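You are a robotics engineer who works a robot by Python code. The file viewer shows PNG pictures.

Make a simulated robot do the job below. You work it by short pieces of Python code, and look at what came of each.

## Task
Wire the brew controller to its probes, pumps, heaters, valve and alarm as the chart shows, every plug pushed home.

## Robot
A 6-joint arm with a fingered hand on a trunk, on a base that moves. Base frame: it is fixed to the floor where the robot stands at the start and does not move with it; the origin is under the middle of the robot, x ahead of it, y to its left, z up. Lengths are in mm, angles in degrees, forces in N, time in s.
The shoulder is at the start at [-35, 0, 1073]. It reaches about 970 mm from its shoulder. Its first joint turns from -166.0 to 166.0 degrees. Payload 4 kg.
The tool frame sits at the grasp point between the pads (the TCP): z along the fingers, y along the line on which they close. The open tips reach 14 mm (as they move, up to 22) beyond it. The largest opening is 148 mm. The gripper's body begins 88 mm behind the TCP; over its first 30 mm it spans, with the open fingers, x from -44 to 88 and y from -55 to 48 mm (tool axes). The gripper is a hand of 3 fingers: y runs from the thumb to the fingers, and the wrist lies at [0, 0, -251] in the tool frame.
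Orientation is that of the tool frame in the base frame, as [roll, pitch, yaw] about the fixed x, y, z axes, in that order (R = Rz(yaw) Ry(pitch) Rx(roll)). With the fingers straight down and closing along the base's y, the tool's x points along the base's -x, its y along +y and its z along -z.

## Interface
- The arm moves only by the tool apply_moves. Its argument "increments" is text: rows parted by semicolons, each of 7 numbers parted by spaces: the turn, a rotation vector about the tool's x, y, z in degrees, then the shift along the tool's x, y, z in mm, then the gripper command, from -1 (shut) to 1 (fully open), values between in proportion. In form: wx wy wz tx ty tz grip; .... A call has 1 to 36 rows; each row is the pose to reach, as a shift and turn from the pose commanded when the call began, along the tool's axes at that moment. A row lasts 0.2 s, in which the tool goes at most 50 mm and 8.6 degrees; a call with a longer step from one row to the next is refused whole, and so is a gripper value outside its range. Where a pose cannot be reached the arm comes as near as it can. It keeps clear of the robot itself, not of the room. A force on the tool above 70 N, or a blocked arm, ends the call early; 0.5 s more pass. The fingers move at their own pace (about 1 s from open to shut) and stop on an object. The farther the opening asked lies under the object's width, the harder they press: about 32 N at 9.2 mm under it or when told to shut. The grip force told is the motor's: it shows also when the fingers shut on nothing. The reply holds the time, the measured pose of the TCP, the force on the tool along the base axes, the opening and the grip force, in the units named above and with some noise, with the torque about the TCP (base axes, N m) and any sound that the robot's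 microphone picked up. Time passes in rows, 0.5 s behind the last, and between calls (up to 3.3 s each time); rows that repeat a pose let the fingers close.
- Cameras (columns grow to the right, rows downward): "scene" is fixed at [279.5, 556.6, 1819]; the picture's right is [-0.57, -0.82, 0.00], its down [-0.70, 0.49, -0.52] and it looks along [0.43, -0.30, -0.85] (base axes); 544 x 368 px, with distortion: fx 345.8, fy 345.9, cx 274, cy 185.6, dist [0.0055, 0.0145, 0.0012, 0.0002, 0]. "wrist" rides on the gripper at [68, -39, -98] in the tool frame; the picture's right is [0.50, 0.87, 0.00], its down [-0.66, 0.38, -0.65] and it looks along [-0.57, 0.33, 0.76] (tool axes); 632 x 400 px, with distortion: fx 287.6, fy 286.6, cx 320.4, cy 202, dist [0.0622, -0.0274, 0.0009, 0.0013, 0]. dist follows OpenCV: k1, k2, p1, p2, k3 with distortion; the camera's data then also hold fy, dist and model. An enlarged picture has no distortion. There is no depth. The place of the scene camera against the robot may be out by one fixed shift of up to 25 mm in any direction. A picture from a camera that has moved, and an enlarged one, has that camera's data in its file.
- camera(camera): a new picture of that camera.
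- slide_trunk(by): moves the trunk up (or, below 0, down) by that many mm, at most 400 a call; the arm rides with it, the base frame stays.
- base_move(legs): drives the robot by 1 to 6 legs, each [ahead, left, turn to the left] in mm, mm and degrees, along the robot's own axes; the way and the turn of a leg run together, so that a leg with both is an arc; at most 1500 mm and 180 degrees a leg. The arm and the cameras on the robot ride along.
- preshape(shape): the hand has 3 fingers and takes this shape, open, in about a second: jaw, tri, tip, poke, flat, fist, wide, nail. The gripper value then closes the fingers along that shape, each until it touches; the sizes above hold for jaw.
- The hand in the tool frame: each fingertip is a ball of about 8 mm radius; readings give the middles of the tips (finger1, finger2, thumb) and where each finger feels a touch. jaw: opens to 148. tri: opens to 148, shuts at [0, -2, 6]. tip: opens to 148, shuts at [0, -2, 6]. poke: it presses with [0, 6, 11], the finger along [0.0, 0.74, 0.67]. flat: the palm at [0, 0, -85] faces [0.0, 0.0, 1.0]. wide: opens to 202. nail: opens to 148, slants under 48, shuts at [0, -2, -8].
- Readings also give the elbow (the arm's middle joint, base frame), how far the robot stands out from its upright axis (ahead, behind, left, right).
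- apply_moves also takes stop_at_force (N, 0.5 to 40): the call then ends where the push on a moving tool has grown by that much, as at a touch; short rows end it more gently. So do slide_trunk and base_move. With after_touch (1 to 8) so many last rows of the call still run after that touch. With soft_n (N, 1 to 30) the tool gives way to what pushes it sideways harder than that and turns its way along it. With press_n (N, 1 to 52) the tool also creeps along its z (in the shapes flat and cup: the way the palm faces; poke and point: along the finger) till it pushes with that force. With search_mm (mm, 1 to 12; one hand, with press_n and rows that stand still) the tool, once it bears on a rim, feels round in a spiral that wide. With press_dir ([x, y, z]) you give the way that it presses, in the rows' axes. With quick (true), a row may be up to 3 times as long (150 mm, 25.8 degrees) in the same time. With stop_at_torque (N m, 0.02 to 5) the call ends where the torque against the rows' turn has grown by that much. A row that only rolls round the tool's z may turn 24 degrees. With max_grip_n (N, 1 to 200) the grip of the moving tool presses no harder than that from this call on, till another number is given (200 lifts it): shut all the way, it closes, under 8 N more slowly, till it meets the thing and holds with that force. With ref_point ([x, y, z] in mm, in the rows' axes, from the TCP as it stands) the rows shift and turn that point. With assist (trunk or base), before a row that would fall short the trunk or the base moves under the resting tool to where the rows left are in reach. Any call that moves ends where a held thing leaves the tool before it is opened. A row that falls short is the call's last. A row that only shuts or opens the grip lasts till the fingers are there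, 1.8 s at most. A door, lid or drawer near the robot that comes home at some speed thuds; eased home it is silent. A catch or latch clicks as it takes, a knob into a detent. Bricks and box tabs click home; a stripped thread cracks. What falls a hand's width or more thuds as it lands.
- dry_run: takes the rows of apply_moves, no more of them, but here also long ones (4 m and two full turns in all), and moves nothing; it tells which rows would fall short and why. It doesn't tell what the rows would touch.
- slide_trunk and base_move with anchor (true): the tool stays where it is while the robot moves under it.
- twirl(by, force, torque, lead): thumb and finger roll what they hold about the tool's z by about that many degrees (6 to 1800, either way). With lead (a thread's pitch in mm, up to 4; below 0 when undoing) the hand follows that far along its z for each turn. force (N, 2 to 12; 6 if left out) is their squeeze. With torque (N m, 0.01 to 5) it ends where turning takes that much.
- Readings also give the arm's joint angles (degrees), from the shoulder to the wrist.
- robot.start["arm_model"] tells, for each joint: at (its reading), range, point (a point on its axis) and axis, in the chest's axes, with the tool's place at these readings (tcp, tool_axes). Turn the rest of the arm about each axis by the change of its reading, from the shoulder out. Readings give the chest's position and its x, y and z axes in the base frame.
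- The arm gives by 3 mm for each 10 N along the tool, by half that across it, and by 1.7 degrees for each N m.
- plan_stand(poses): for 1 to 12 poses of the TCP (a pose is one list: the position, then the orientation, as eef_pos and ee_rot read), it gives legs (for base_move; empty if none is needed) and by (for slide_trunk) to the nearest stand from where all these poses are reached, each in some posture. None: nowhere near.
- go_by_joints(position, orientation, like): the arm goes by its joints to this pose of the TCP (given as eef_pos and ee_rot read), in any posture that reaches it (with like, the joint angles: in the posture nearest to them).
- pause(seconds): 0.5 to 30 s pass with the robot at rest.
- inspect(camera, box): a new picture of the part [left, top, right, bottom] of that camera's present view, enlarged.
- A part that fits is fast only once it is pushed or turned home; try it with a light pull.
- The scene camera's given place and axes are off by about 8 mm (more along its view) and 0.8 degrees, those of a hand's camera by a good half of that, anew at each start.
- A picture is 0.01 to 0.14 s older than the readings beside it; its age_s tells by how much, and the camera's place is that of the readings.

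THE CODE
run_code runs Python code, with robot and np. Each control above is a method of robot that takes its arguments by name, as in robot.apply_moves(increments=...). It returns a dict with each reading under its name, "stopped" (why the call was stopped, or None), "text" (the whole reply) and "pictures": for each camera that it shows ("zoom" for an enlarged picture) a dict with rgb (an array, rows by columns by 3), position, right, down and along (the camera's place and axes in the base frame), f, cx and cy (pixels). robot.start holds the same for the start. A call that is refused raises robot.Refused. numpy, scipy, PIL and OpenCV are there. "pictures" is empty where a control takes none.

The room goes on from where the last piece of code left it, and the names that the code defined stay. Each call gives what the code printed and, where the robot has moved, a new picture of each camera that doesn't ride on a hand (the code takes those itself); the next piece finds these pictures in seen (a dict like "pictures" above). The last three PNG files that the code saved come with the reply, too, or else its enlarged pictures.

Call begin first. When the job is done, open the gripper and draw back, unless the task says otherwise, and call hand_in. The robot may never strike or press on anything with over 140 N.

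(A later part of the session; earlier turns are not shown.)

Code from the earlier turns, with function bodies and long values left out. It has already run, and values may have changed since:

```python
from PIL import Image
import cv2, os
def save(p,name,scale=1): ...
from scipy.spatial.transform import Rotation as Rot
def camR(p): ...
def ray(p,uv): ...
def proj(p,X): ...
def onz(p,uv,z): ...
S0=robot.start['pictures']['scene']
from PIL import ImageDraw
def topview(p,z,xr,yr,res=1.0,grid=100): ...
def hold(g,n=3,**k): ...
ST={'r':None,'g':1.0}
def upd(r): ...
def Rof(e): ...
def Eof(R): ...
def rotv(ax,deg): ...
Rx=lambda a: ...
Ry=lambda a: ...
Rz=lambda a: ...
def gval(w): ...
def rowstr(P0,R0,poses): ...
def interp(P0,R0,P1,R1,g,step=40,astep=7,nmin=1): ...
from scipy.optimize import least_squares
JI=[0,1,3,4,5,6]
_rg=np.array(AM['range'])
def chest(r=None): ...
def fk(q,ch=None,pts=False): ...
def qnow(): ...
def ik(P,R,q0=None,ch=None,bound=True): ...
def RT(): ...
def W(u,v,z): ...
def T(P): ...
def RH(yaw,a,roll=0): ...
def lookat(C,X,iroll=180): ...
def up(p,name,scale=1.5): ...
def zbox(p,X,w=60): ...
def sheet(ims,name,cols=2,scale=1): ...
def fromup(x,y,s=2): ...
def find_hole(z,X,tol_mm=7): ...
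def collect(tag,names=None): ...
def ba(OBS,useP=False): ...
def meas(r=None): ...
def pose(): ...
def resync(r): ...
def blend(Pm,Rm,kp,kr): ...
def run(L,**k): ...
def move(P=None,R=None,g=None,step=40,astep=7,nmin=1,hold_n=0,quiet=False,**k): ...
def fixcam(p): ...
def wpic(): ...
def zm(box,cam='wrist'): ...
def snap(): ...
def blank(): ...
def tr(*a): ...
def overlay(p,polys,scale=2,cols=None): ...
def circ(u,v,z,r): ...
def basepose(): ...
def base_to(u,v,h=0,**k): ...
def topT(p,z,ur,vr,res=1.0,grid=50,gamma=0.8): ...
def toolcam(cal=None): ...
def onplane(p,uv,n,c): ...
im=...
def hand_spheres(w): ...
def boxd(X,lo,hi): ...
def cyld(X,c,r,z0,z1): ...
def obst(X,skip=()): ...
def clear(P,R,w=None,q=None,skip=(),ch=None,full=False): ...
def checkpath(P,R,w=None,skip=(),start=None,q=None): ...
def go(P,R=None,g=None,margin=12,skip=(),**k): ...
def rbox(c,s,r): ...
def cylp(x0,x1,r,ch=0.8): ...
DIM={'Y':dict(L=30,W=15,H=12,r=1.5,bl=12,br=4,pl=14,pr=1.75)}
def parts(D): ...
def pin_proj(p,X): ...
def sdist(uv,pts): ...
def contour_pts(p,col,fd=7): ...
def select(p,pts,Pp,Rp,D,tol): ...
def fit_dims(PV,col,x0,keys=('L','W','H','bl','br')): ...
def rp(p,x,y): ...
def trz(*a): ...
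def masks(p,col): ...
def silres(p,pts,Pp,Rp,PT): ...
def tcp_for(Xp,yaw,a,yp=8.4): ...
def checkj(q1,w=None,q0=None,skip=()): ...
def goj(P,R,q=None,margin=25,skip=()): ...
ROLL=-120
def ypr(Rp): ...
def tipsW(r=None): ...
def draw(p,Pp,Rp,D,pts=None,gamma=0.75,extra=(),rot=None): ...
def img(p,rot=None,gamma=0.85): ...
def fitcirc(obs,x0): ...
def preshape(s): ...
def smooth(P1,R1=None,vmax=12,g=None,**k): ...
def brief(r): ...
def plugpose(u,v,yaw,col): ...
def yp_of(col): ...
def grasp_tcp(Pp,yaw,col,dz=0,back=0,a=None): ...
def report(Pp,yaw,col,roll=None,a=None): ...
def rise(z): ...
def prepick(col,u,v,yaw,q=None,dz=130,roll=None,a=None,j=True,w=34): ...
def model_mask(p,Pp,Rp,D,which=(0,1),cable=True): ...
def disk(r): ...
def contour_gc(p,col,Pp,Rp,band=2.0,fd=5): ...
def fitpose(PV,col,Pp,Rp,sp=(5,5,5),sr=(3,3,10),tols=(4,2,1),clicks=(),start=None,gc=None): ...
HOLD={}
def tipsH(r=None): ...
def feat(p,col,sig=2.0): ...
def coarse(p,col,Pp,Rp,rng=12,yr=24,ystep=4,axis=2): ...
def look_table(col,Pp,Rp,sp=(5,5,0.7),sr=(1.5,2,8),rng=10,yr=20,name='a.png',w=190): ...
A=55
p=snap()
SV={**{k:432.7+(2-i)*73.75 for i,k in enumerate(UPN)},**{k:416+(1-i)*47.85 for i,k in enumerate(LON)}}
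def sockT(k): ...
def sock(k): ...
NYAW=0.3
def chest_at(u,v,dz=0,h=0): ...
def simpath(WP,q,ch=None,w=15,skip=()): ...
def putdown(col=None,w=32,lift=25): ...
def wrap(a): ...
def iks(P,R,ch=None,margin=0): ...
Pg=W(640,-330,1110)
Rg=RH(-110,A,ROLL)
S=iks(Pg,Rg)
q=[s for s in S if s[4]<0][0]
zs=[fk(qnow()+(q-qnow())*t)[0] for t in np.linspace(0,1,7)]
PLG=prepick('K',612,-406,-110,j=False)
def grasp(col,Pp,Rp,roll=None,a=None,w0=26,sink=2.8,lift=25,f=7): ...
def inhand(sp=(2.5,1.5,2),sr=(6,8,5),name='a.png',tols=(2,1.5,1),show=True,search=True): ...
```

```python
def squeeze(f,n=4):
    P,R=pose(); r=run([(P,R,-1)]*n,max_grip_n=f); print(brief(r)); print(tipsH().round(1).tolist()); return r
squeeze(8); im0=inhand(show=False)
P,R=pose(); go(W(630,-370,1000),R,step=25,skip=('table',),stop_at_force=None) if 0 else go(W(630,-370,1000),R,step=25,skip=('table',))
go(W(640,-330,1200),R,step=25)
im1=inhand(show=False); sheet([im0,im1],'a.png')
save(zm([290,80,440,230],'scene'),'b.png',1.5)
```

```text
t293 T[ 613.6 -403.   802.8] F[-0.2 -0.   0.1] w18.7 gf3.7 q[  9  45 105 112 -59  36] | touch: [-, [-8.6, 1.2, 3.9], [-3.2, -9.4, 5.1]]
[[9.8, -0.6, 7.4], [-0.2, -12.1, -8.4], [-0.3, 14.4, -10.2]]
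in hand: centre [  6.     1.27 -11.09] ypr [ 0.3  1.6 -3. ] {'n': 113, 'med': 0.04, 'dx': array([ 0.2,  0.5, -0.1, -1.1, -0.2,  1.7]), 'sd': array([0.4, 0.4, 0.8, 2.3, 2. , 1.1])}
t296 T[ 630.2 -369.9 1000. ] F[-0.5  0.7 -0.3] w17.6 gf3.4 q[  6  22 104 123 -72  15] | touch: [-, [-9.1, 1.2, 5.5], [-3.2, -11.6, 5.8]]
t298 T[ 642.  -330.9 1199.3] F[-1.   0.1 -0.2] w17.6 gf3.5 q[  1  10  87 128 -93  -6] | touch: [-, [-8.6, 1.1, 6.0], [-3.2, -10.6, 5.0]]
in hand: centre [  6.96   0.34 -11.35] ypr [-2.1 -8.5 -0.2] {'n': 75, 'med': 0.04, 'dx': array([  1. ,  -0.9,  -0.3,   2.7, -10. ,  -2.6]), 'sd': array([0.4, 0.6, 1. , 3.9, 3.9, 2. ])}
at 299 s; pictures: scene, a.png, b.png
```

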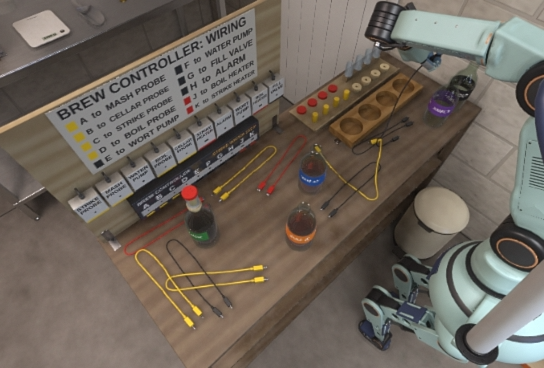

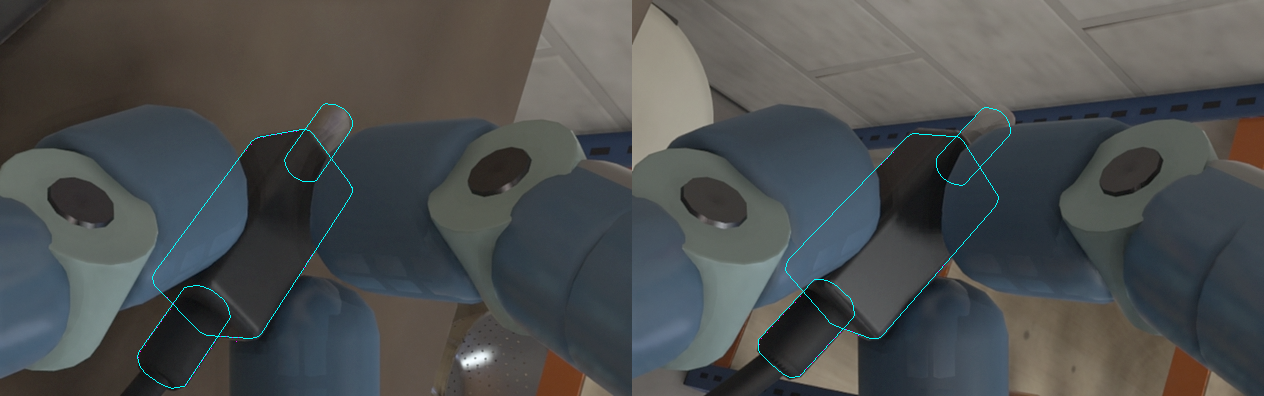

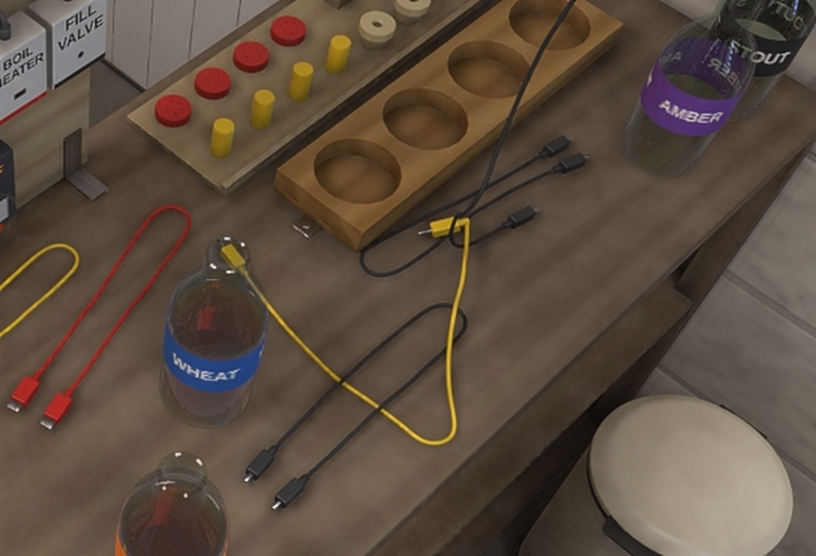

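```python
squeeze(12); im0=inhand(show=False)
sheet([im0,img(zm([355,125,400,157],'scene'),False,0.7)],'a.png')
```

```text
t300 T[ 641.8 -330.8 1199.5] F[-0.1 -0.3 -0.4] w16.5 gf6.1 q[  1  10  87 128 -93  -6] | touch: [-, [-7.7, 1.1, 5.3], [-2.3, -10.1, 4.7]]
[[6.0, -0.1, 5.6], [-0.9, -10.9, -6.9], [-0.2, 12.7, -8.6]]
in hand: centre [  7.04   0.08 -10.59] ypr [-2.2 -9.9  0.8] {'n': 72, 'med': 0.04, 'dx': array([ 0.2, -0.3,  0.7,  1. , -1.3, -0.1]), 'sd': array([0.3, 0.7, 1.4, 5.1, 4. , 2.3])}
at 300 s; pictures: scene, a.png
```

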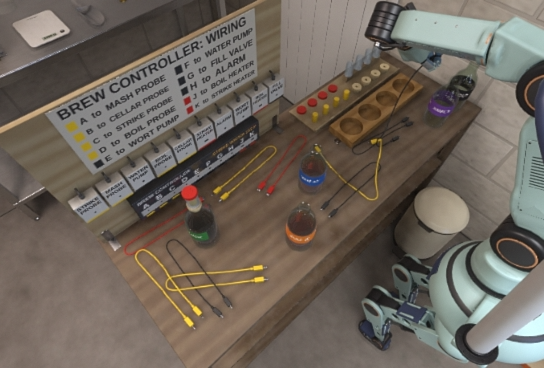

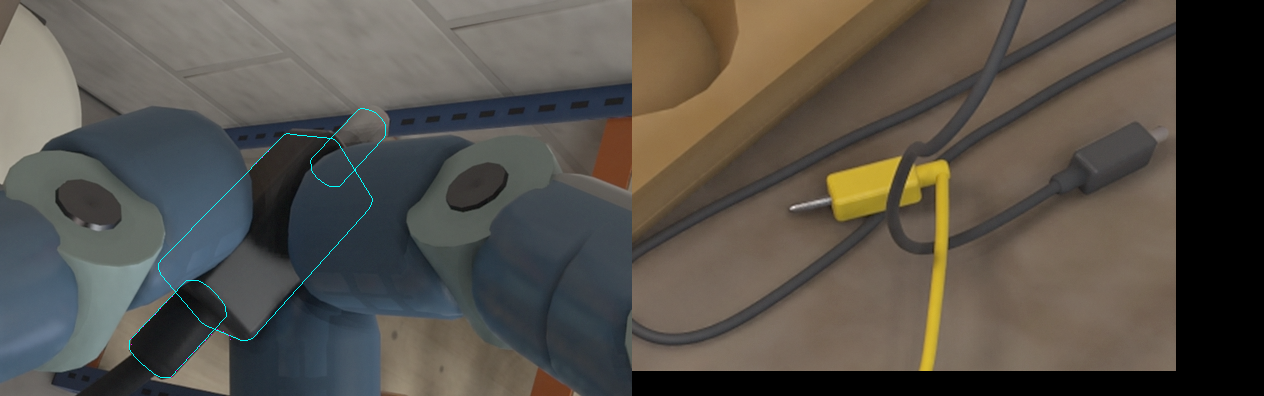

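```python
r=squeeze(17); im0=inhand(show=False); ims=[im0]
if r['grip_force']<9: squeeze(22); ims.append(inhand(show=False))
sheet(ims,'a.png')
```

```text
t302 T[ 641.8 -330.8 1199.5] F[ 0.   0.2 -0.3] w15.1 gf12.0 q[  1  10  87 128 -93  -6] | touch: [[-1.7, 4.2, 7.8], [-7.5, 2.1, 5.0], [-2.2, -9.8, 5.6]]
[[1.1, 0.6, 1.6], [-0.2, -11.9, -7.7], [-0.3, 12.3, -8.6]]
in hand: centre [  6.7    0.5  -10.55] ypr [-1.5 -4.1  2. ] {'n': 59, 'med': 0.05, 'dx': array([-0.3,  0.4,  0.1,  1.2,  5.8,  0.5]), 'sd': array([0.3, 0.7, 1.3, 5.5, 3.6, 2.2])}
at 302 s; pictures: scene, a.png
```

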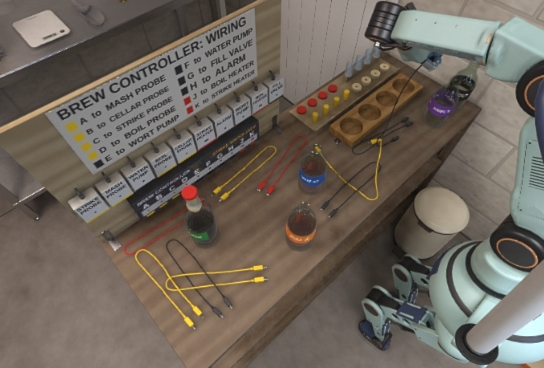

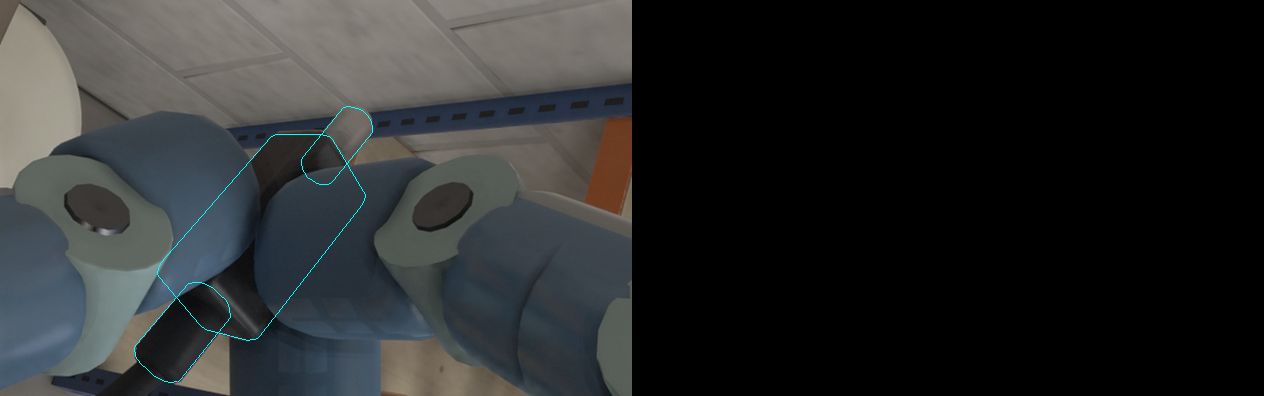

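```python
def ins_R(flat=False):
    # tool orientation that points the held plug straight into the panel
    Rh=HOLD['M']@HOLD['R']; y,p,r=Rot.from_matrix(Rh).as_euler('ZYX',degrees=True)
    if flat: return RT()@Rz(NYAW)@HOLD['R'].T
    return RT()@Rz(NYAW)@(Rz(y)@Ry(p)).T@HOLD['M']
def tip_tool(): D=DIM[HOLD['col']]; return HOLD['p']+HOLD['R']@np.array([D['L']/2+D['pl'],0,0])
def tcp_at(X,R,gap): return X-RT()@Rz(NYAW)@np.array([gap,0,0])-R@tip_tool()
Ri=ins_R(); WP=[(W(760,-250,1150),RH(-50,A,ROLL)),(W(880,-100,1060),Ri),(tcp_at(sock('FILL'),Ri,30),Ri)]
print(simpath(WP,qnow()))
for P,R in WP: go(P,R,step=25,astep=5,margin=8)
im=inhand(show=False); p=wpic()
sheet([overlay(dict(p,rgb=255*(p['rgb']/255.)**0.8),[sock(k) for k in SV],1) if 0 else draw(p,None,None,None,extra=[sock(k) for k in ('FILL','BOILH','WORT')],rot=False),im],'a.png')
```

```text
{'q': [[-5, 2, 108, 111, -47, -21], [-2, 15, 102, 164, -2, -104], [-4, 29, 93, 32, -3, 29]], 'worst': (34.6, 'panel'), 'm5': 1, 'dq': 68, 'err': 0.2}
t305 T[ 760.4 -248.6 1148.1] F[-0.5  0.4  0.8] w14.2 gf12.1 q[ -5   2 108 111 -47 -21] | touch: [[-1.4, 6.2, 9.7], [-8.1, 1.9, 3.8], [-1.9, -10.3, 5.8]]
Traceback (most recent call last):
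  File "code71", line 11, in <module>
    for P,R in WP: go(P,R,step=25,astep=5,margin=8)
                   ~~^^^^^^^^^^^^^^^^^^^^^^^^^^^^^^
  File "code26", line 40, in go
    if c[0][0]<min(margin,now-1) or c[1]>1 or c[2]>40: raise Exception('unsafe path %s'%(c,))
                                                       ^^^^^^^^^^^^^^^^^^^^^^^^^^^^^^^^^^^^^^
Exception: unsafe path ((99.6, 'panel'), 0.2, 57, array([  -2.,   15.,  102.,  164.,   -2., -104.]))
at 305 s; pictures: scene
```

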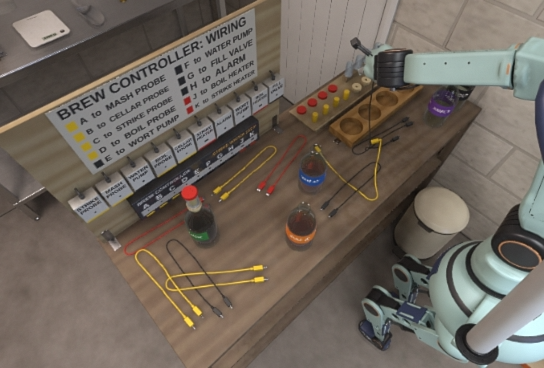

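```python
r=resync(robot.slide_trunk(by=88,anchor=True)); print(brief(r),r['trunk travel left (down, up)'])
WP=[(W(840,-110,1040),RH(-15,60,ROLL)),(tcp_at(sock('FILL'),Ri,30),Ri)]
sp=simpath(WP,qnow()); print(sp)
for P,R in WP: go(P,R,step=25,astep=5,margin=8)
im=inhand(show=False); p=wpic()
sheet([draw(p,None,None,None,extra=[sock(k) for k in ('FILL','BOILH','WORT')],rot=False),im],'a.png')
```

```text
t308 T[ 759.  -247.9 1149.2] F[0.5 0.3 0. ] w14.9 gf11.9 q[ -5  11 119  96 -42   1] | touch: [[0.9, 6.1, 11.1], [-7.5, 2.1, 4.1], [-2.1, -10.5, 5.3]] [-310.0, 7.0]
{'q': [[-10, 27, 122, 37, -38, 41], [-4, 41, 99, 6, -16, 55]], 'worst': (34.6, 'panel'), 'm5': 16, 'dq': 11, 'err': 0.0}
t310 T[ 837.7 -111.3 1040.8] F[0.5 0.3 0.6] w14.2 gf12.0 q[-10  27 122  38 -38  41] | touch: [[-0.6, 7.0, 10.1], [-8.5, 1.8, 4.1], [-2.0, -9.2, 5.5]]
t312 T[936.4 -85.  974.9] F[-0.  -1.  -0.2] w14.1 gf12.0 q[ -4  41 100   5 -17  56] | touch: [[-1.9, 4.2, 8.9], [-8.2, 1.7, 4.7], [-2.3, -8.8, 4.9]]
in hand: centre [ 6.74  0.94 -9.17] ypr [ 0.5 -5.  -2. ] {'n': 85, 'med': 0.04, 'dx': array([ 0.1,  0.5,  1.4, -3.8, -0.9,  2. ]), 'sd': array([0.5, 0.6, 1. , 3.3, 2.6, 1.7])}
at 312 s; pictures: scene, a.png
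```

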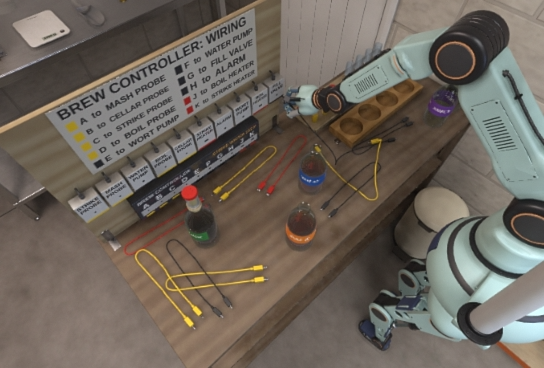

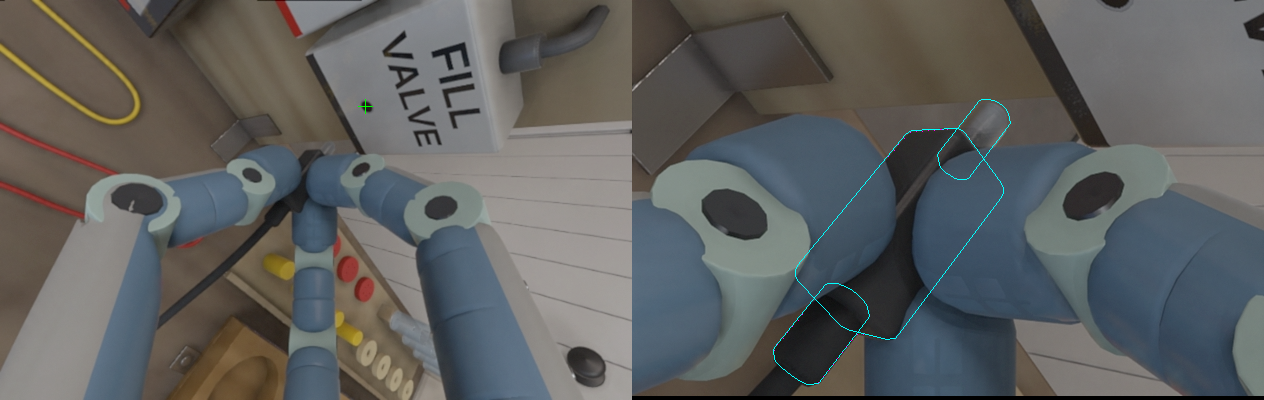

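```python
def nrm(): return RT()@Rz(NYAW)@np.array([1.,0,0])
def hole_px(z,X,flat=False,tol=7):
    g=cv2.GaussianBlur(z['rgb'].astype(np.float32).mean(2),(0,0),1.2); uv=pin_proj(z,X[None])[0]; s=z['f']/((X-z['position'])@z['along'])
    h,w=g.shape; yy,xx=np.mgrid[:h,:w]; near=(xx-uv[0])**2+(yy-uv[1])**2<((10 if flat else 7)*s)**2
    if near.sum()<100: return None
    bg=np.percentile(g[near],70); m=(g<bg*0.5).astype(np.uint8); m=cv2.morphologyEx(m,cv2.MORPH_OPEN,disk(2)); n,lab,st,ce=cv2.connectedComponentsWithStats(m); best=None
    for i in range(1,n):
        a=st[i,4]/s**2; pts=np.argwhere(lab==i)[:,::-1].astype(np.int32); hull=cv2.convexHull(pts); M=cv2.moments(hull)
        if M['m00']<20: continue
        c=np.array([M['m10'],M['m01']])/M['m00']; d=np.linalg.norm(c-uv)/s; x,y,ww,hh=st[i,:4]
        if x==0 or y==0 or x+ww>=w or y+hh>=h: continue
        if 2<a<(90 if flat else 30) and d<tol and st[i,4]/M['m00']>0.85 and (best is None or d<best[0]): best=(d,c,a)
    return best
HOLE={}
def see_hole(k,z=None):
    X=sock(k); z=z or zm(zbox(wpic(),X,110)); b=hole_px(z,X,DIM_FLAT(k))
    if b is None: print('hole not found'); return None
    Xh=onplane(z,b[1],nrm(),X@nrm()); HOLE[k]=Xh; print('hole',k,T(Xh)-sockT(k),'area %.1f'%b[2]); return Xh
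def DIM_FLAT(k): return k in('J','K','STRIKEH','BOILH')
def tipW(): P,R=pose(); return P+R@tip_tool()
def err(k): e=Rz(-NYAW)@T(HOLE[k]-tipW()); return e
def view(k,name='a.png',more=()):
    z=zm([262,95,392,177]); P,R=z['P'],z['R']
    im=draw(z,P+R@HOLD['p'],R@HOLD['R'],DIM[HOLD['col']],extra=[HOLE[k]] if k in HOLE else [],rot=False); ims=list(more)+[img(z,False,0.7),im]
    if name: sheet(ims,name)
    return ims
k='FILL'; see_hole(k)
Ri=ins_R(); move(tcp_at(HOLE[k],Ri,9),Ri,step=10); inhand(show=False,search=False); see_hole(k); print(err(k)); view(k)
```

```text
hole FILL [ 0.   -0.35  0.85] area 23.5
t313 T[958.6 -85.2 976. ] F[-0.1  0.4  0.2] w14.3 gf11.8 q[ -4  43  94  18 -12  45] | touch: [[-2.2, 5.5, 9.2], [-7.9, 2.9, 5.7], [-1.7, -8.5, 5.6]]
in hand: centre [ 7.11  0.27 -9.96] ypr [ 1.5 -3.8 -1.4] {'n': 89, 'med': 0.06, 'dx': array([ 0.3, -0.6, -0.8,  0.6,  1.2,  1. ]), 'sd': array([0.4, 0.5, 1.1, 3.5, 2.6, 1.7])}
hole FILL [ 0.01 -1.69 -0.41] area 18.3
[ 8.59 -1.04  0.09]
at 314 s; pictures: scene, a.png
```

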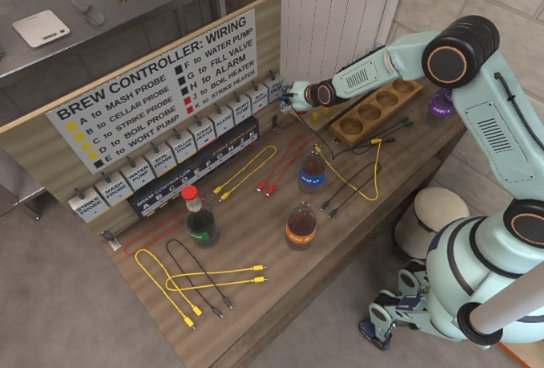

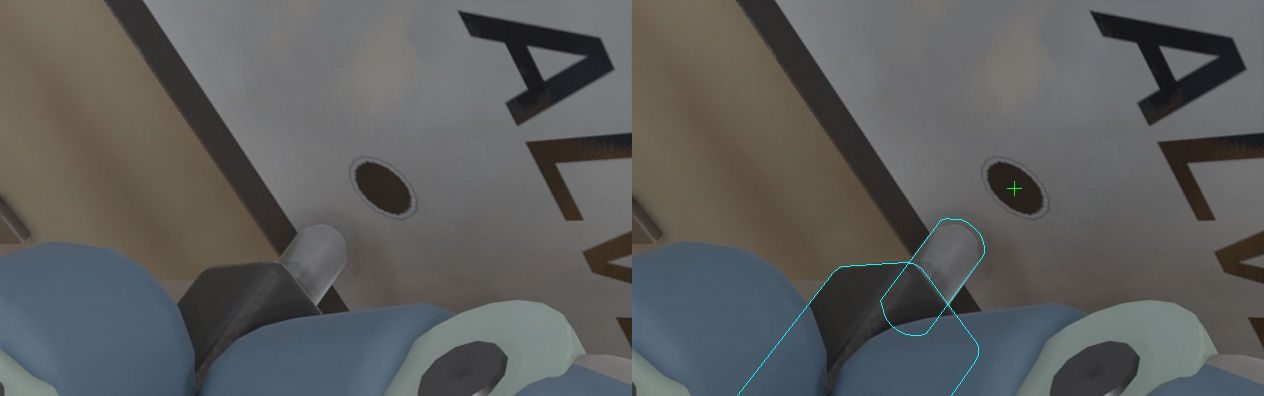

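```python
def push(d,f,step=1.0,lat=(0,0)):
    P,R=pose(); P1=P+RT()@Rz(NYAW)@np.array([d,lat[0],lat[1]]); r=move(P1,R,step=step,stop_at_force=f); return r
def shift(du,dv,dz,n=1,quiet=True):
    P,R=pose(); return move(P+RT()@Rz(NYAW)@np.array([du,dv,dz]),R,hold_n=n,quiet=quiet)
e=err(k); shift(2,e[1],e[2]); r=push(14,2); print(err(k)); view(k)
```

```text
t317 T[968.5 -85.3 977.1] F[ 0.4  0.9 -0.1] w15.2 gf13.1 q[ -4  44  92  19 -11  44] | touch: [[-2.0, 5.7, 9.2], [-7.3, 3.2, 4.0], [-2.2, -8.9, 4.0]] | stopped in row 10: force
[-2.01 -0.74 -0.78]
at 317 s; pictures: scene, a.png
```

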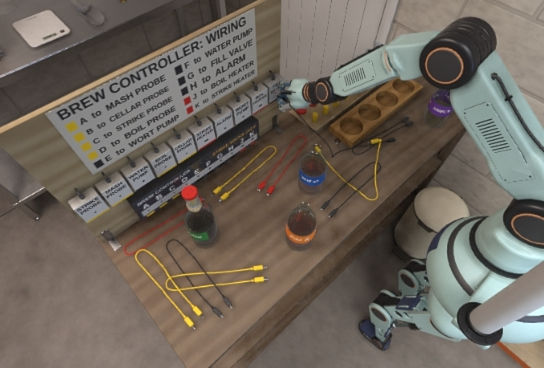

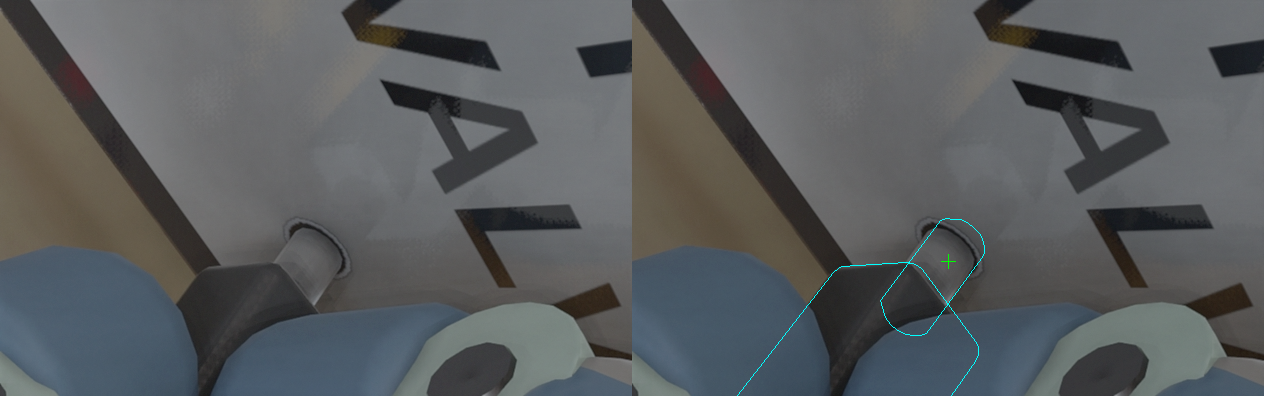

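```python
for i in range(6):
    r=shift(2,0,0,n=3,quiet=False); f=T(r['mean force']); print('   depth',-err(k)[0].round(1),T(r['eef_pos'])[0].round(1))
    if -f[0]>12 or r['stopped']: break
view(k)
```

```text
t318 T[969.4 -85.3 977.4] F[-2.2 -0.1  0.8] w15.5 gf16.6 q[ -4  44  91  19 -11  44] | touch: [[-1.8, 3.6, 8.2], [-8.2, 3.2, 3.6], [-2.0, -9.0, 3.4]]
   depth 4.0 969.4
t319 T[970.  -85.6 978.7] F[-4.6 -0.5  1.7] w15.5 gf17.0 q[ -4  44  91  20 -11  43] | touch: [[-1.6, 1.9, 7.8], [-8.2, 3.2, 4.9], [-1.9, -8.5, 3.9]]
   depth 6.0 970.0
t320 T[972.6 -85.7 978.3] F[-6.5  0.4  1.8] w15.1 gf16.7 q[ -4  44  90  20 -10  43] | touch: [[-1.1, 1.2, 8.9], [-8.3, 3.7, 3.4], [-2.3, -8.7, 3.8]]
   depth 8.0 972.6
t321 T[972.2 -86.8 979.3] F[-8.2 -0.   2.3] w15.0 gf17.3 q[ -4  44  90  21 -10  42] | touch: [[-0.4, 1.8, 9.8], [-7.4, 2.9, 3.4], [-2.2, -8.7, 3.5]]
   depth 5.7 972.2
t322 T[973.8 -85.2 978.1] F[-10.4   0.2   1.7] w16.3 gf16.8 q[-4 45 90 21 -9 41] | touch: [[-0.7, 3.1, 9.2], [-7.3, 2.3, 4.2], [-1.9, -9.2, 3.5]]
   depth 7.7 973.8
t323 T[976.3 -85.4 978.4] F[-8.6 -0.4  1.5] w15.5 gf17.2 q[-4 45 89 22 -9 41] | touch: [[-1.0, 3.0, 9.0], [-7.6, 1.9, 3.7], [-2.1, -8.8, 3.5]] | heard: snap
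   depth 9.7 976.3
at 323 s; pictures: scene, a.png
```

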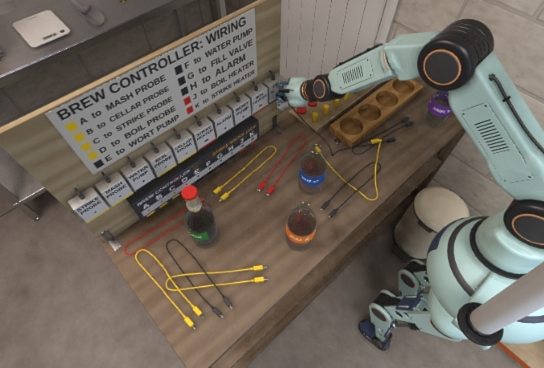

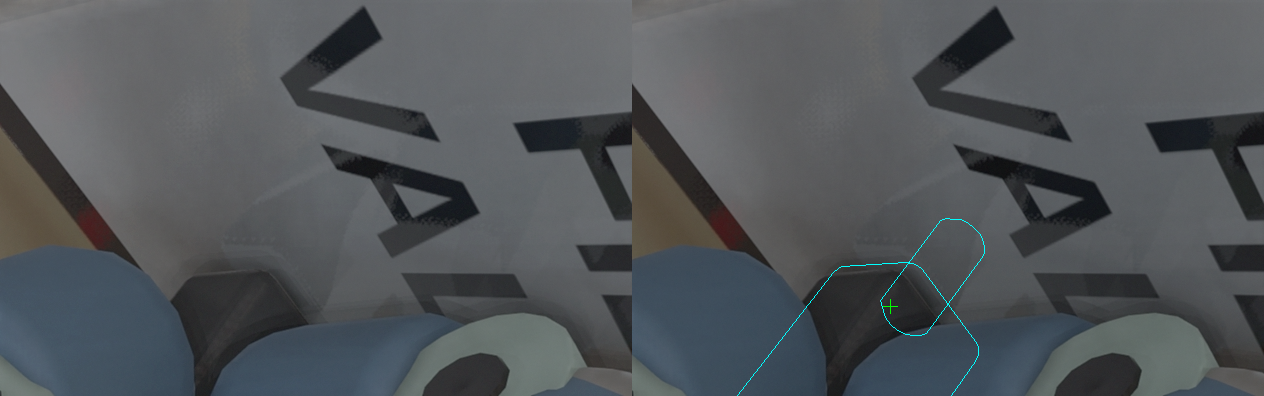

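```python
def force(): r=ST['r']; return Rz(-NYAW)@T(r.get('mean force',r['ft_force']))
def relax(n=4,target=0.0):
    for i in range(n):
        f=force()-[target,0,0]
        if np.abs(f).max()<1.0: break
        d=np.clip(f*[0.45,0.3,0.3],-4,4); shift(*d,n=3)
    return force()
def release(w=None,back=45):
    W_=DIM[HOLD['col']]['W']; w=w or W_+17; P,R=pose()
    run([(P,R,gval(W_+6)),(P,R,gval(w)),(P,R,gval(w)),(P,R,gval(w))]); P,R=pose()
    d=RT()@np.array([-0.75,0,0.66]); return move(P+d*back,R,step=10)
shift(2.5,0,0,n=3,quiet=False); shift(1.5,0,0,n=3,quiet=False)
print(relax()); print(relax(target=2.5),T(ST['r']['eef_pos'])); print(relax())
release()
def seat(k,col,name='a.png',show=True):
    D=DIM[col]; X=HOLE.get(k,sock(k)); Pp=X-nrm()*D['L']/2; Rp=RT()@Rz(NYAW); p=snap(); z=zm(zbox(p,Pp,130))
    a,b,S,info=fitpose([z],col,Pp,Rp,sp=(3,0.7,0.7),sr=(20,3,3),tols=(2.5,1.5,1)); print('seat gap %.1f'%((Pp-a)@nrm()),ypr(b),info)
    ims=[img(z,False,0.7),draw(z,a,b,D,S[0],rot=False)]
    if show: sheet(ims,name)
    return ims
ims=seat(k,'K',show=False); sheet(ims+[img(p,False) for p in [wpic(),zm([255,75,305,115],'scene')]],'a.png')
```

```text
t325 T[977.  -85.  978.2] F[-10.3  -0.5   0.7] w16.8 gf16.5 q[-4 45 88 23 -9 40] | touch: [[-1.7, 4.6, 8.3], [-9.0, 1.7, 4.2], [-1.4, -9.0, 4.6]]
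t326 T[977.3 -84.9 977.9] F[-12.9  -1.2   1.7] w17.3 gf17.3 q[-4 45 88 23 -9 39] | touch: [[-1.7, 5.1, 10.0], [-8.1, 1.6, 4.5], [-1.9, -9.2, 3.9]]
[-0.55 -0.23  0.14]
[ 2.7   0.47 -0.34] [975.56 -85.82 977.9 ]
[0.99 0.16 0.49]
t335 T[ 940.4  -86.7 1006.4] F[-0.8 -0.1 -0.3] w29.2 gf0.1 q[ -4  38  98  19 -11  44]
seat gap -0.1 [ 4.3 -4.3 -2.3] {'n': 292, 'med': 0.07, 'dx': array([ 0.1,  0.4,  1.4, -2.1, -4.3,  3.9]), 'sd': array([0.3, 0.2, 0.5, 1.1, 1.2, 0.6])}
at 335 s; pictures: scene, a.png
```

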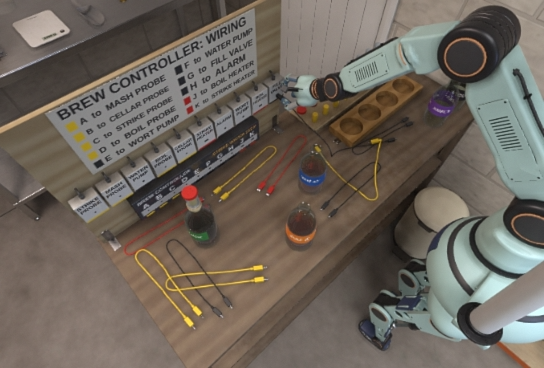

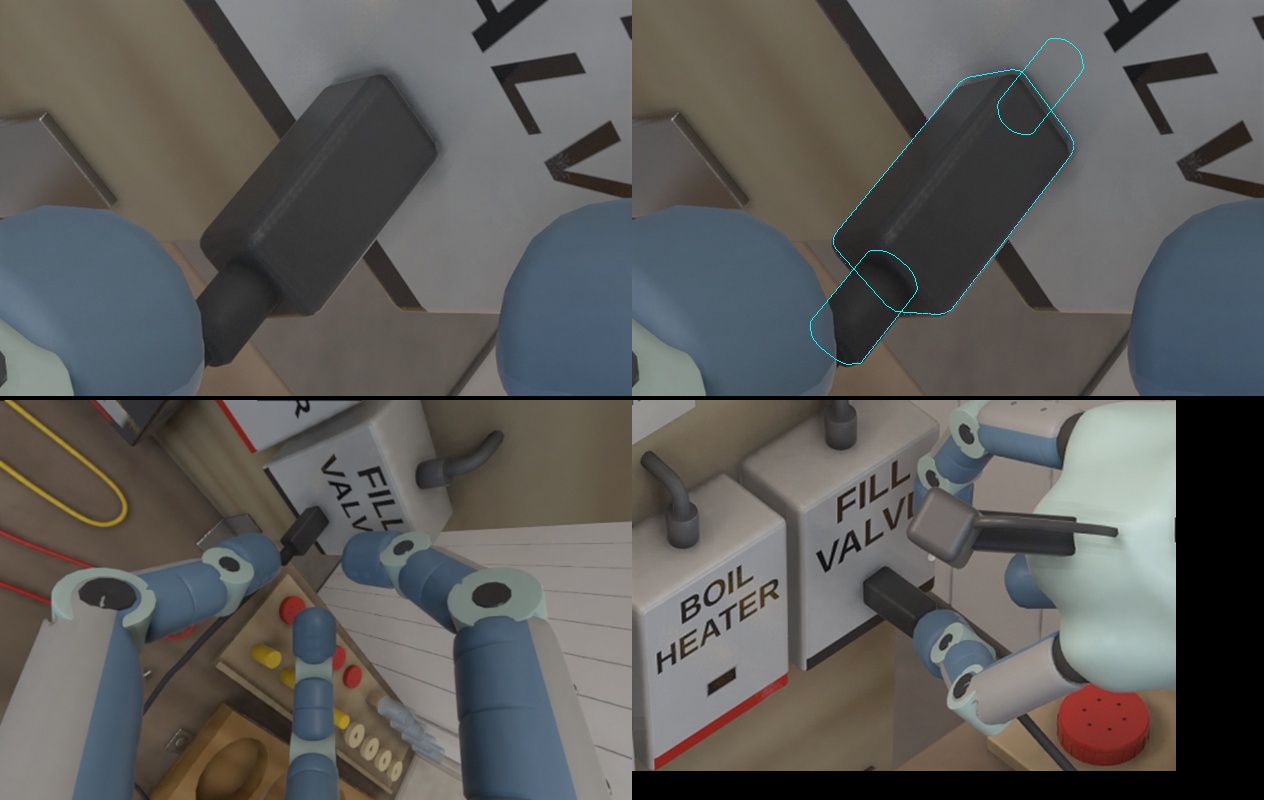

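```python
DONE={'FILL':'K3'}
P,R=pose(); go(P+W(-90,-60,90),R)
go(W(720,-330,1180),RH(-50,55,ROLL))
SOBS=[]
for kk in SV:
    if kk in DONE: continue
    u,v=proj(S0,sock(kk))[0]; z=robot.inspect(camera='scene',box=[int(u-18),int(v-12),int(u+18),int(v+13)])['pictures']['zoom']
    b=hole_px(z,sock(kk),DIM_FLAT(kk),tol=22)
    if b is not None: SOBS.append((kk,sock(kk),ray(z,b[1])[1]))
    if b is not None: print(kk,(T(onplane(z,b[1],nrm(),sock(kk)@nrm()))-sockT(kk)).round(1),round(b[2],1),end='; ')
z=robot.inspect(camera='scene',box=[290,100,430,230])['pictures']['zoom']; save(z,'a.png',2)
```

```text
t336 T[ 852.3 -145.8 1095. ] F[ 0.4  0.5 -0.7] w29.2 gf0.1 q[  3  18 115 -15  -9  73]
t338 T[ 721.  -329.4 1180. ] F[ 0.5 -0.5  0.5] w29.2 gf0.1 q[  8   3 124  93 -33  -6]
STRIKEP [-0.1 12.2 10.2] 10.9; MASH [-0.1 11.  10. ] 11.2; WATER [-0.1 10.   9.8] 22.5; BOILP [-0.   9.1  9.5] 10.4; CELLAR [-0.   8.3  9.4] 9.7; STRIKEH [-0.   7.7  9.3] 45.9; ALARM [-0.   7.   9.1] 19.6; WORT [-0.   6.5  8.9] 19.2; BOILH [-0.   6.1  8.8] 41.6; A [-0.1 11.6  7. ] 8.7; B [-0.1 10.9  6.9] 8.6; C [-0.1 10.3  6.9] 8.5; D [-0.1  9.6  6.9] 8.4; E [-0.   9.1  6.8] 17.8; F [-0.   8.5  6.6] 17.6; G [-0.   8.2  6.6] 16.1; H [-0.   7.7  6.6] 16.7; J [-0.   7.3  6.7] 38.0; K [-0.   7.   6.3] 36.7;
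at 338 s; pictures: scene, a.png
```

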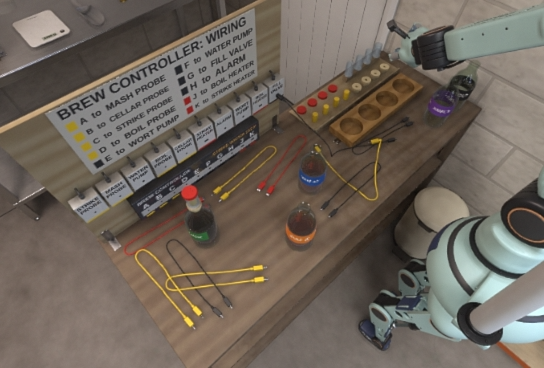

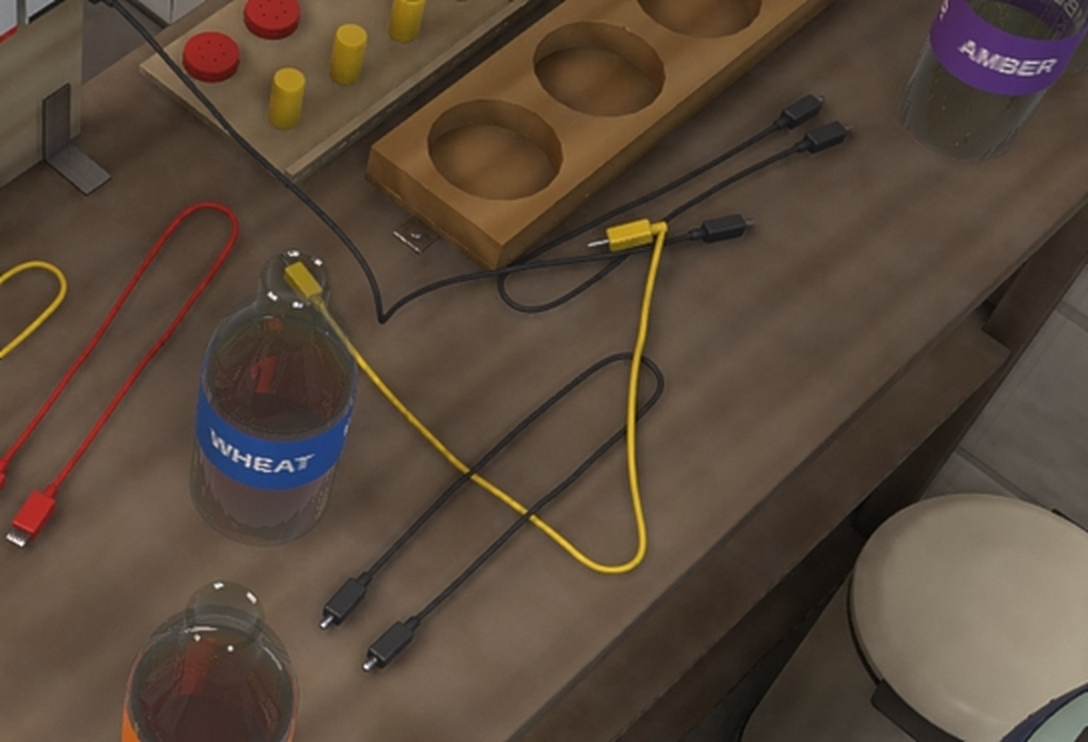

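```python
SR0=camR(S0); SP0=np.array(S0['position'])
EX=[(W(703.9,-516.4,767),(800,108)),(W(678.8,-504.4,767),(826,135))]
def fit_scene(extra=()):
    O=[(X,SR0.T@d,0.3) for _,X,d in SOBS]+list(extra)
    def f(x):
        Rc=SR0@Rot.from_rotvec(x[:3]).as_matrix(); C=SP0+x[3:]; out=[]
        for X,dc,sg in O:
            Xc=Rc.T@(X-C); out+=list((Xc[:2]/Xc[2]-dc[:2]/dc[2])*1200/sg)
        return np.r_[out,x[:3]/0.015,x[3:]/15]
    s=least_squares(f,np.zeros(6),x_scale=[.01]*3+[10]*3); SC['R']=SR0@Rot.from_rotvec(s.x[:3]).as_matrix(); SC['P']=SP0+s.x[3:]; print(np.degrees(s.x[:3]),s.x[3:],np.abs(s.fun[:-6]).max())
SC={}; SEX=[(X,SR0.T@ray(z,(x/2,y/2))[1],2.0) for X,(x,y) in EX]
fit_scene(SEX)
def fixs(p): p['position']=SC['P'].copy(); p['right'],p['down'],p['along']=SC['R'].T; return p
def zm(box,cam='wrist'):
    p=robot.inspect(camera=cam,box=[int(b) for b in box])['pictures']['zoom']
    return fixcam(p) if cam=='wrist' else fixs(p)
SF=fixs(dict(S0))
def szoom(X,w=60):
    u,v=proj(SF,X)[0]; h=w*368/544; l=np.clip(u-w/2,0,544-w); t=np.clip(v-h/2,0,368-h); return zm([l,t,l+w,t+h],'scene')
def smap(ur,vr,res=0.6,z=766,grid=50,tile=300,gamma=0.75):
    # top view from enlarged scene pictures
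    H=len(np.arange(ur[1],ur[0],-res)); Wd=len(np.arange(vr[1],vr[0],-res)); acc=np.zeros((H,Wd,3),np.uint8)
    nu=int(np.ceil((ur[1]-ur[0])/tile)); nv=int(np.ceil((vr[1]-vr[0])/tile))
    for i in range(nu):
        for j in range(nv):
            r0,r1=H*i//nu,H*(i+1)//nu; c0,c1=Wd*j//nv,Wd*(j+1)//nv
            uv=proj(SF,[W(ur[1]-r*res,vr[1]-c*res,z) for r in(r0,r1) for c in(c0,c1)]); lo=np.clip(uv.min(0)-3,0,[530,355]); hi=np.clip(uv.max(0)+4,lo+10,[544,368])
            p=zm([*lo,*hi],'scene'); acc[r0:r1,c0:c1]=np.array(topT(p,z,ur,vr,res,0,gamma))[r0:r1,c0:c1]
    I=Image.fromarray(acc); d=ImageDraw.Draw(I,'RGBA')
    for x in np.arange(np.ceil(ur[0]/grid)*grid,ur[1],grid): r=(ur[1]-x)/res; d.line([(0,r),(I.width,r)],fill=(255,255,255,45)); d.text((2,r),'%d'%x,fill=(255,255,0,255))
    for y in np.arange(np.ceil(vr[0]/grid)*grid,vr[1],grid): c=(vr[1]-y)/res; d.line([(c,0),(c,I.height)],fill=(255,255,255,45)); d.text((c+2,2),'%d'%y,fill=(0,255,255,255))
    return I
smap((520,900),(-600,50),0.55).save('a.png')
```

```text
[0.54 0.3  0.15] [  4.8   -0.21 -24.55] 1.5464925894175585
at 338 s; pictures: a.png
```

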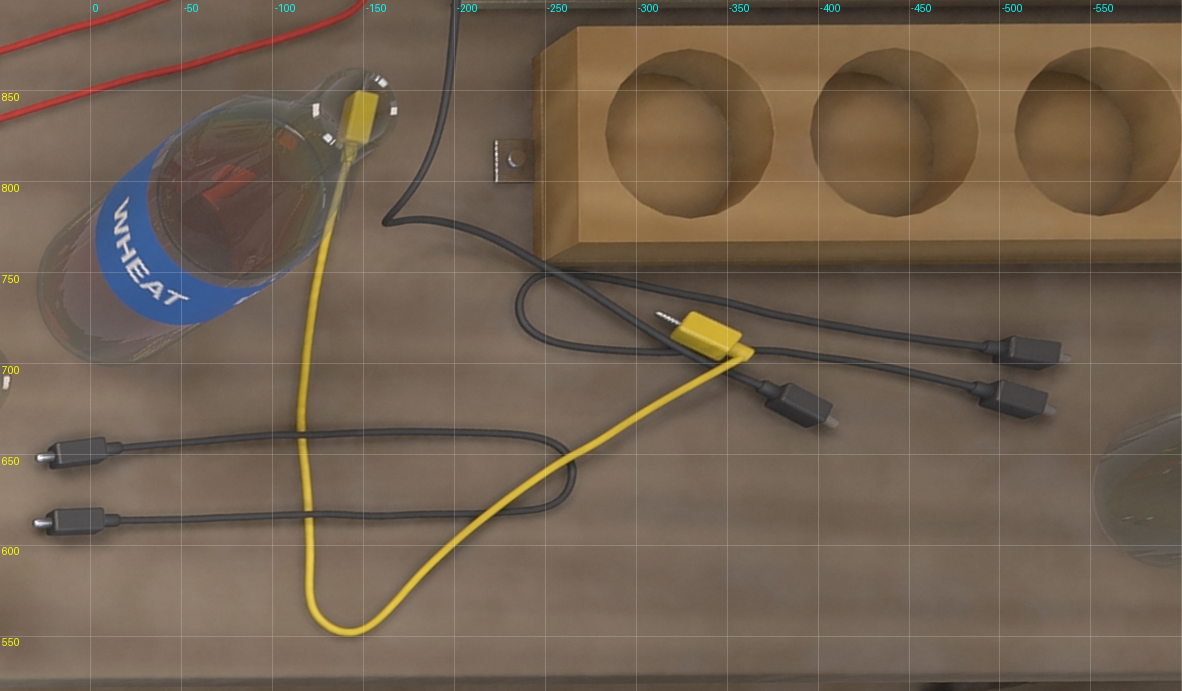

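```python
def vtcp(Pp,yaw,side,z): 
    h=RT()@Rz(yaw+90*side)@np.array([1.,0,0]); P=Pp-4.5*h; P[2]=z; return P
Pp=W(712,-334,770)
for side in (1,-1):
    for roll in (0,-120,120):
        P=vtcp(Pp,65,side,776); R=RH(65+90*side,0,roll)
        for q in iks(P,R):
            if q[4]>0: print(side,roll,q.round(),clear(P,R,36,q,skip=('table',),full=True))
blank()
```

```text
1 0 [23. 56. 92.  4. 28. -1.] {'rack': -3}
1 -120 [  23.   56.   92.    4.   28. -121.] {'rack': -3}
1 120 [ 23.  56.  92.   4.  28. 119.] {'rack': -3}
-1 -120 [23. 55. 94.  4. 27. 59.] {'rack': 0}
-1 120 [ 23.  55.  94.   4.  26. -61.] {'rack': 0}
at 338 s; pictures: none, as the robot has not moved
```

```python
def look_free(col,Pp,Rp,sp=(5,5,2),sr=(10,8,8),rng=10,yr=20,name='a.png',w=150):
    return look_table(col,Pp,Rp,sp,sr,rng,yr,name,w)
R=RH(65-90,0,120); P=vtcp(Pp,65,-1,900); move(g=gval(50),hold_n=1,quiet=True)
goj(P,R,[q for q in iks(P,R) if q[4]>0][0])
go(vtcp(Pp,65,-1,815),R)
PLG=look_free('Y',Pp,RT()@Rz(65))
```

```text
goj [ 23.  40.  98.   3.  37. -60.] (90.1, 'rack') t342 T[ 707.  -332.8  900.1] F[ 0.2 -0.   0.6] w49.5 gf0.0 q[ 23  40  98   4  38 -61]
t343 T[ 710.  -330.9  815.9] F[-0.5  0.3 -0.2] w49.5 gf0.0 q[ 22  50  96   3  29 -60]
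plug [ 711.44 -335.79  772.1 ] [52.4 17.6 -1.6] {'n': 325, 'med': 0.03, 'dx': array([ -0.1,   1.2,   2.1,  -0. ,  17.7, -10.3]), 'sd': array([0.1, 0.3, 0.5, 1.6, 1.4, 0.8])} 0.64
at 343 s; pictures: scene, a.png
```

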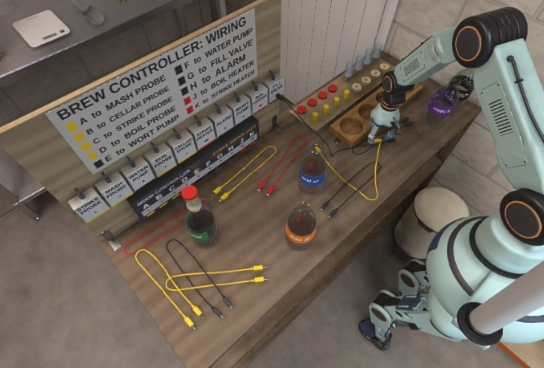

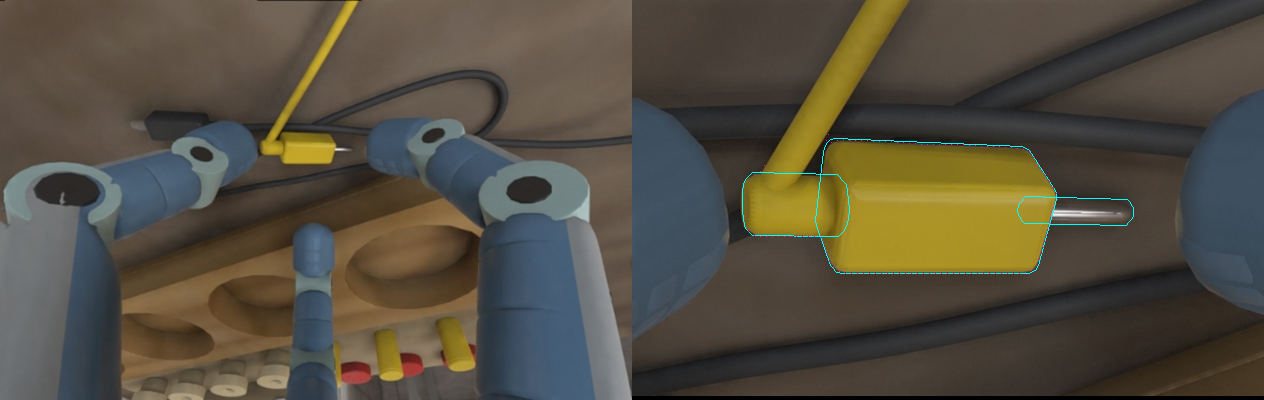

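```python
Pp,Rp=PLG; yaw=54; R=RH(yaw-90,0,120)
move(vtcp(Pp,yaw,-1,795),R,g=gval(38),hold_n=1,max_grip_n=8)
r=move(vtcp(Pp,yaw,-1,777),R,step=2,stop_at_force=3); p1=zm([200,90,440,242])
P,R=pose(); r=run([(P,R,gval(30)),(P,R,gval(22))]+[(P,R,-1)]*4,max_grip_n=9); print(brief(r),r['fingertips'])
p2=zm([200,90,440,242]); r=move(P+[0,0,35],R,step=7); p3=zm([200,90,440,242])
sheet([img(p,False,0.7) for p in(p1,p2,p3)]+[img(szoom(W(700,-340,780),70),False)],'a.png')
```

```text
t344 T[ 710.8 -332.7  794.4] F[-0.6  0.6 -1.2] w37.6 gf0.1 q[ 23  53  95   4  28 -51]
t346 T[ 708.2 -333.8  778.8] F[-1.   1.4  2.4] w37.1 gf0.0 q[ 23  55  94   4  27 -50]
t349 T[ 706.4 -334.3  778.1] F[0.2 0.8 1.2] w20.1 gf5.7 q[ 23  55  94   4  27 -50] | touch: [[7.1, 10.0, 4.8], [-8.8, 6.2, 4.5], [-2.3, -8.1, 5.5]] [[14.0, 5.7, 3.8], [-13.4, 9.2, 4.7], [-0.4, -13.6, 4.4]]
t350 T[ 707.4 -332.3  813. ] F[ 0.3 -0.  -1. ] w19.3 gf6.5 q[ 23  50  96   3  29 -50] | touch: [[7.3, 7.8, 4.0], [-8.5, 7.4, 4.9], [-1.1, -7.8, 5.8]]
at 351 s; pictures: scene, a.png
```

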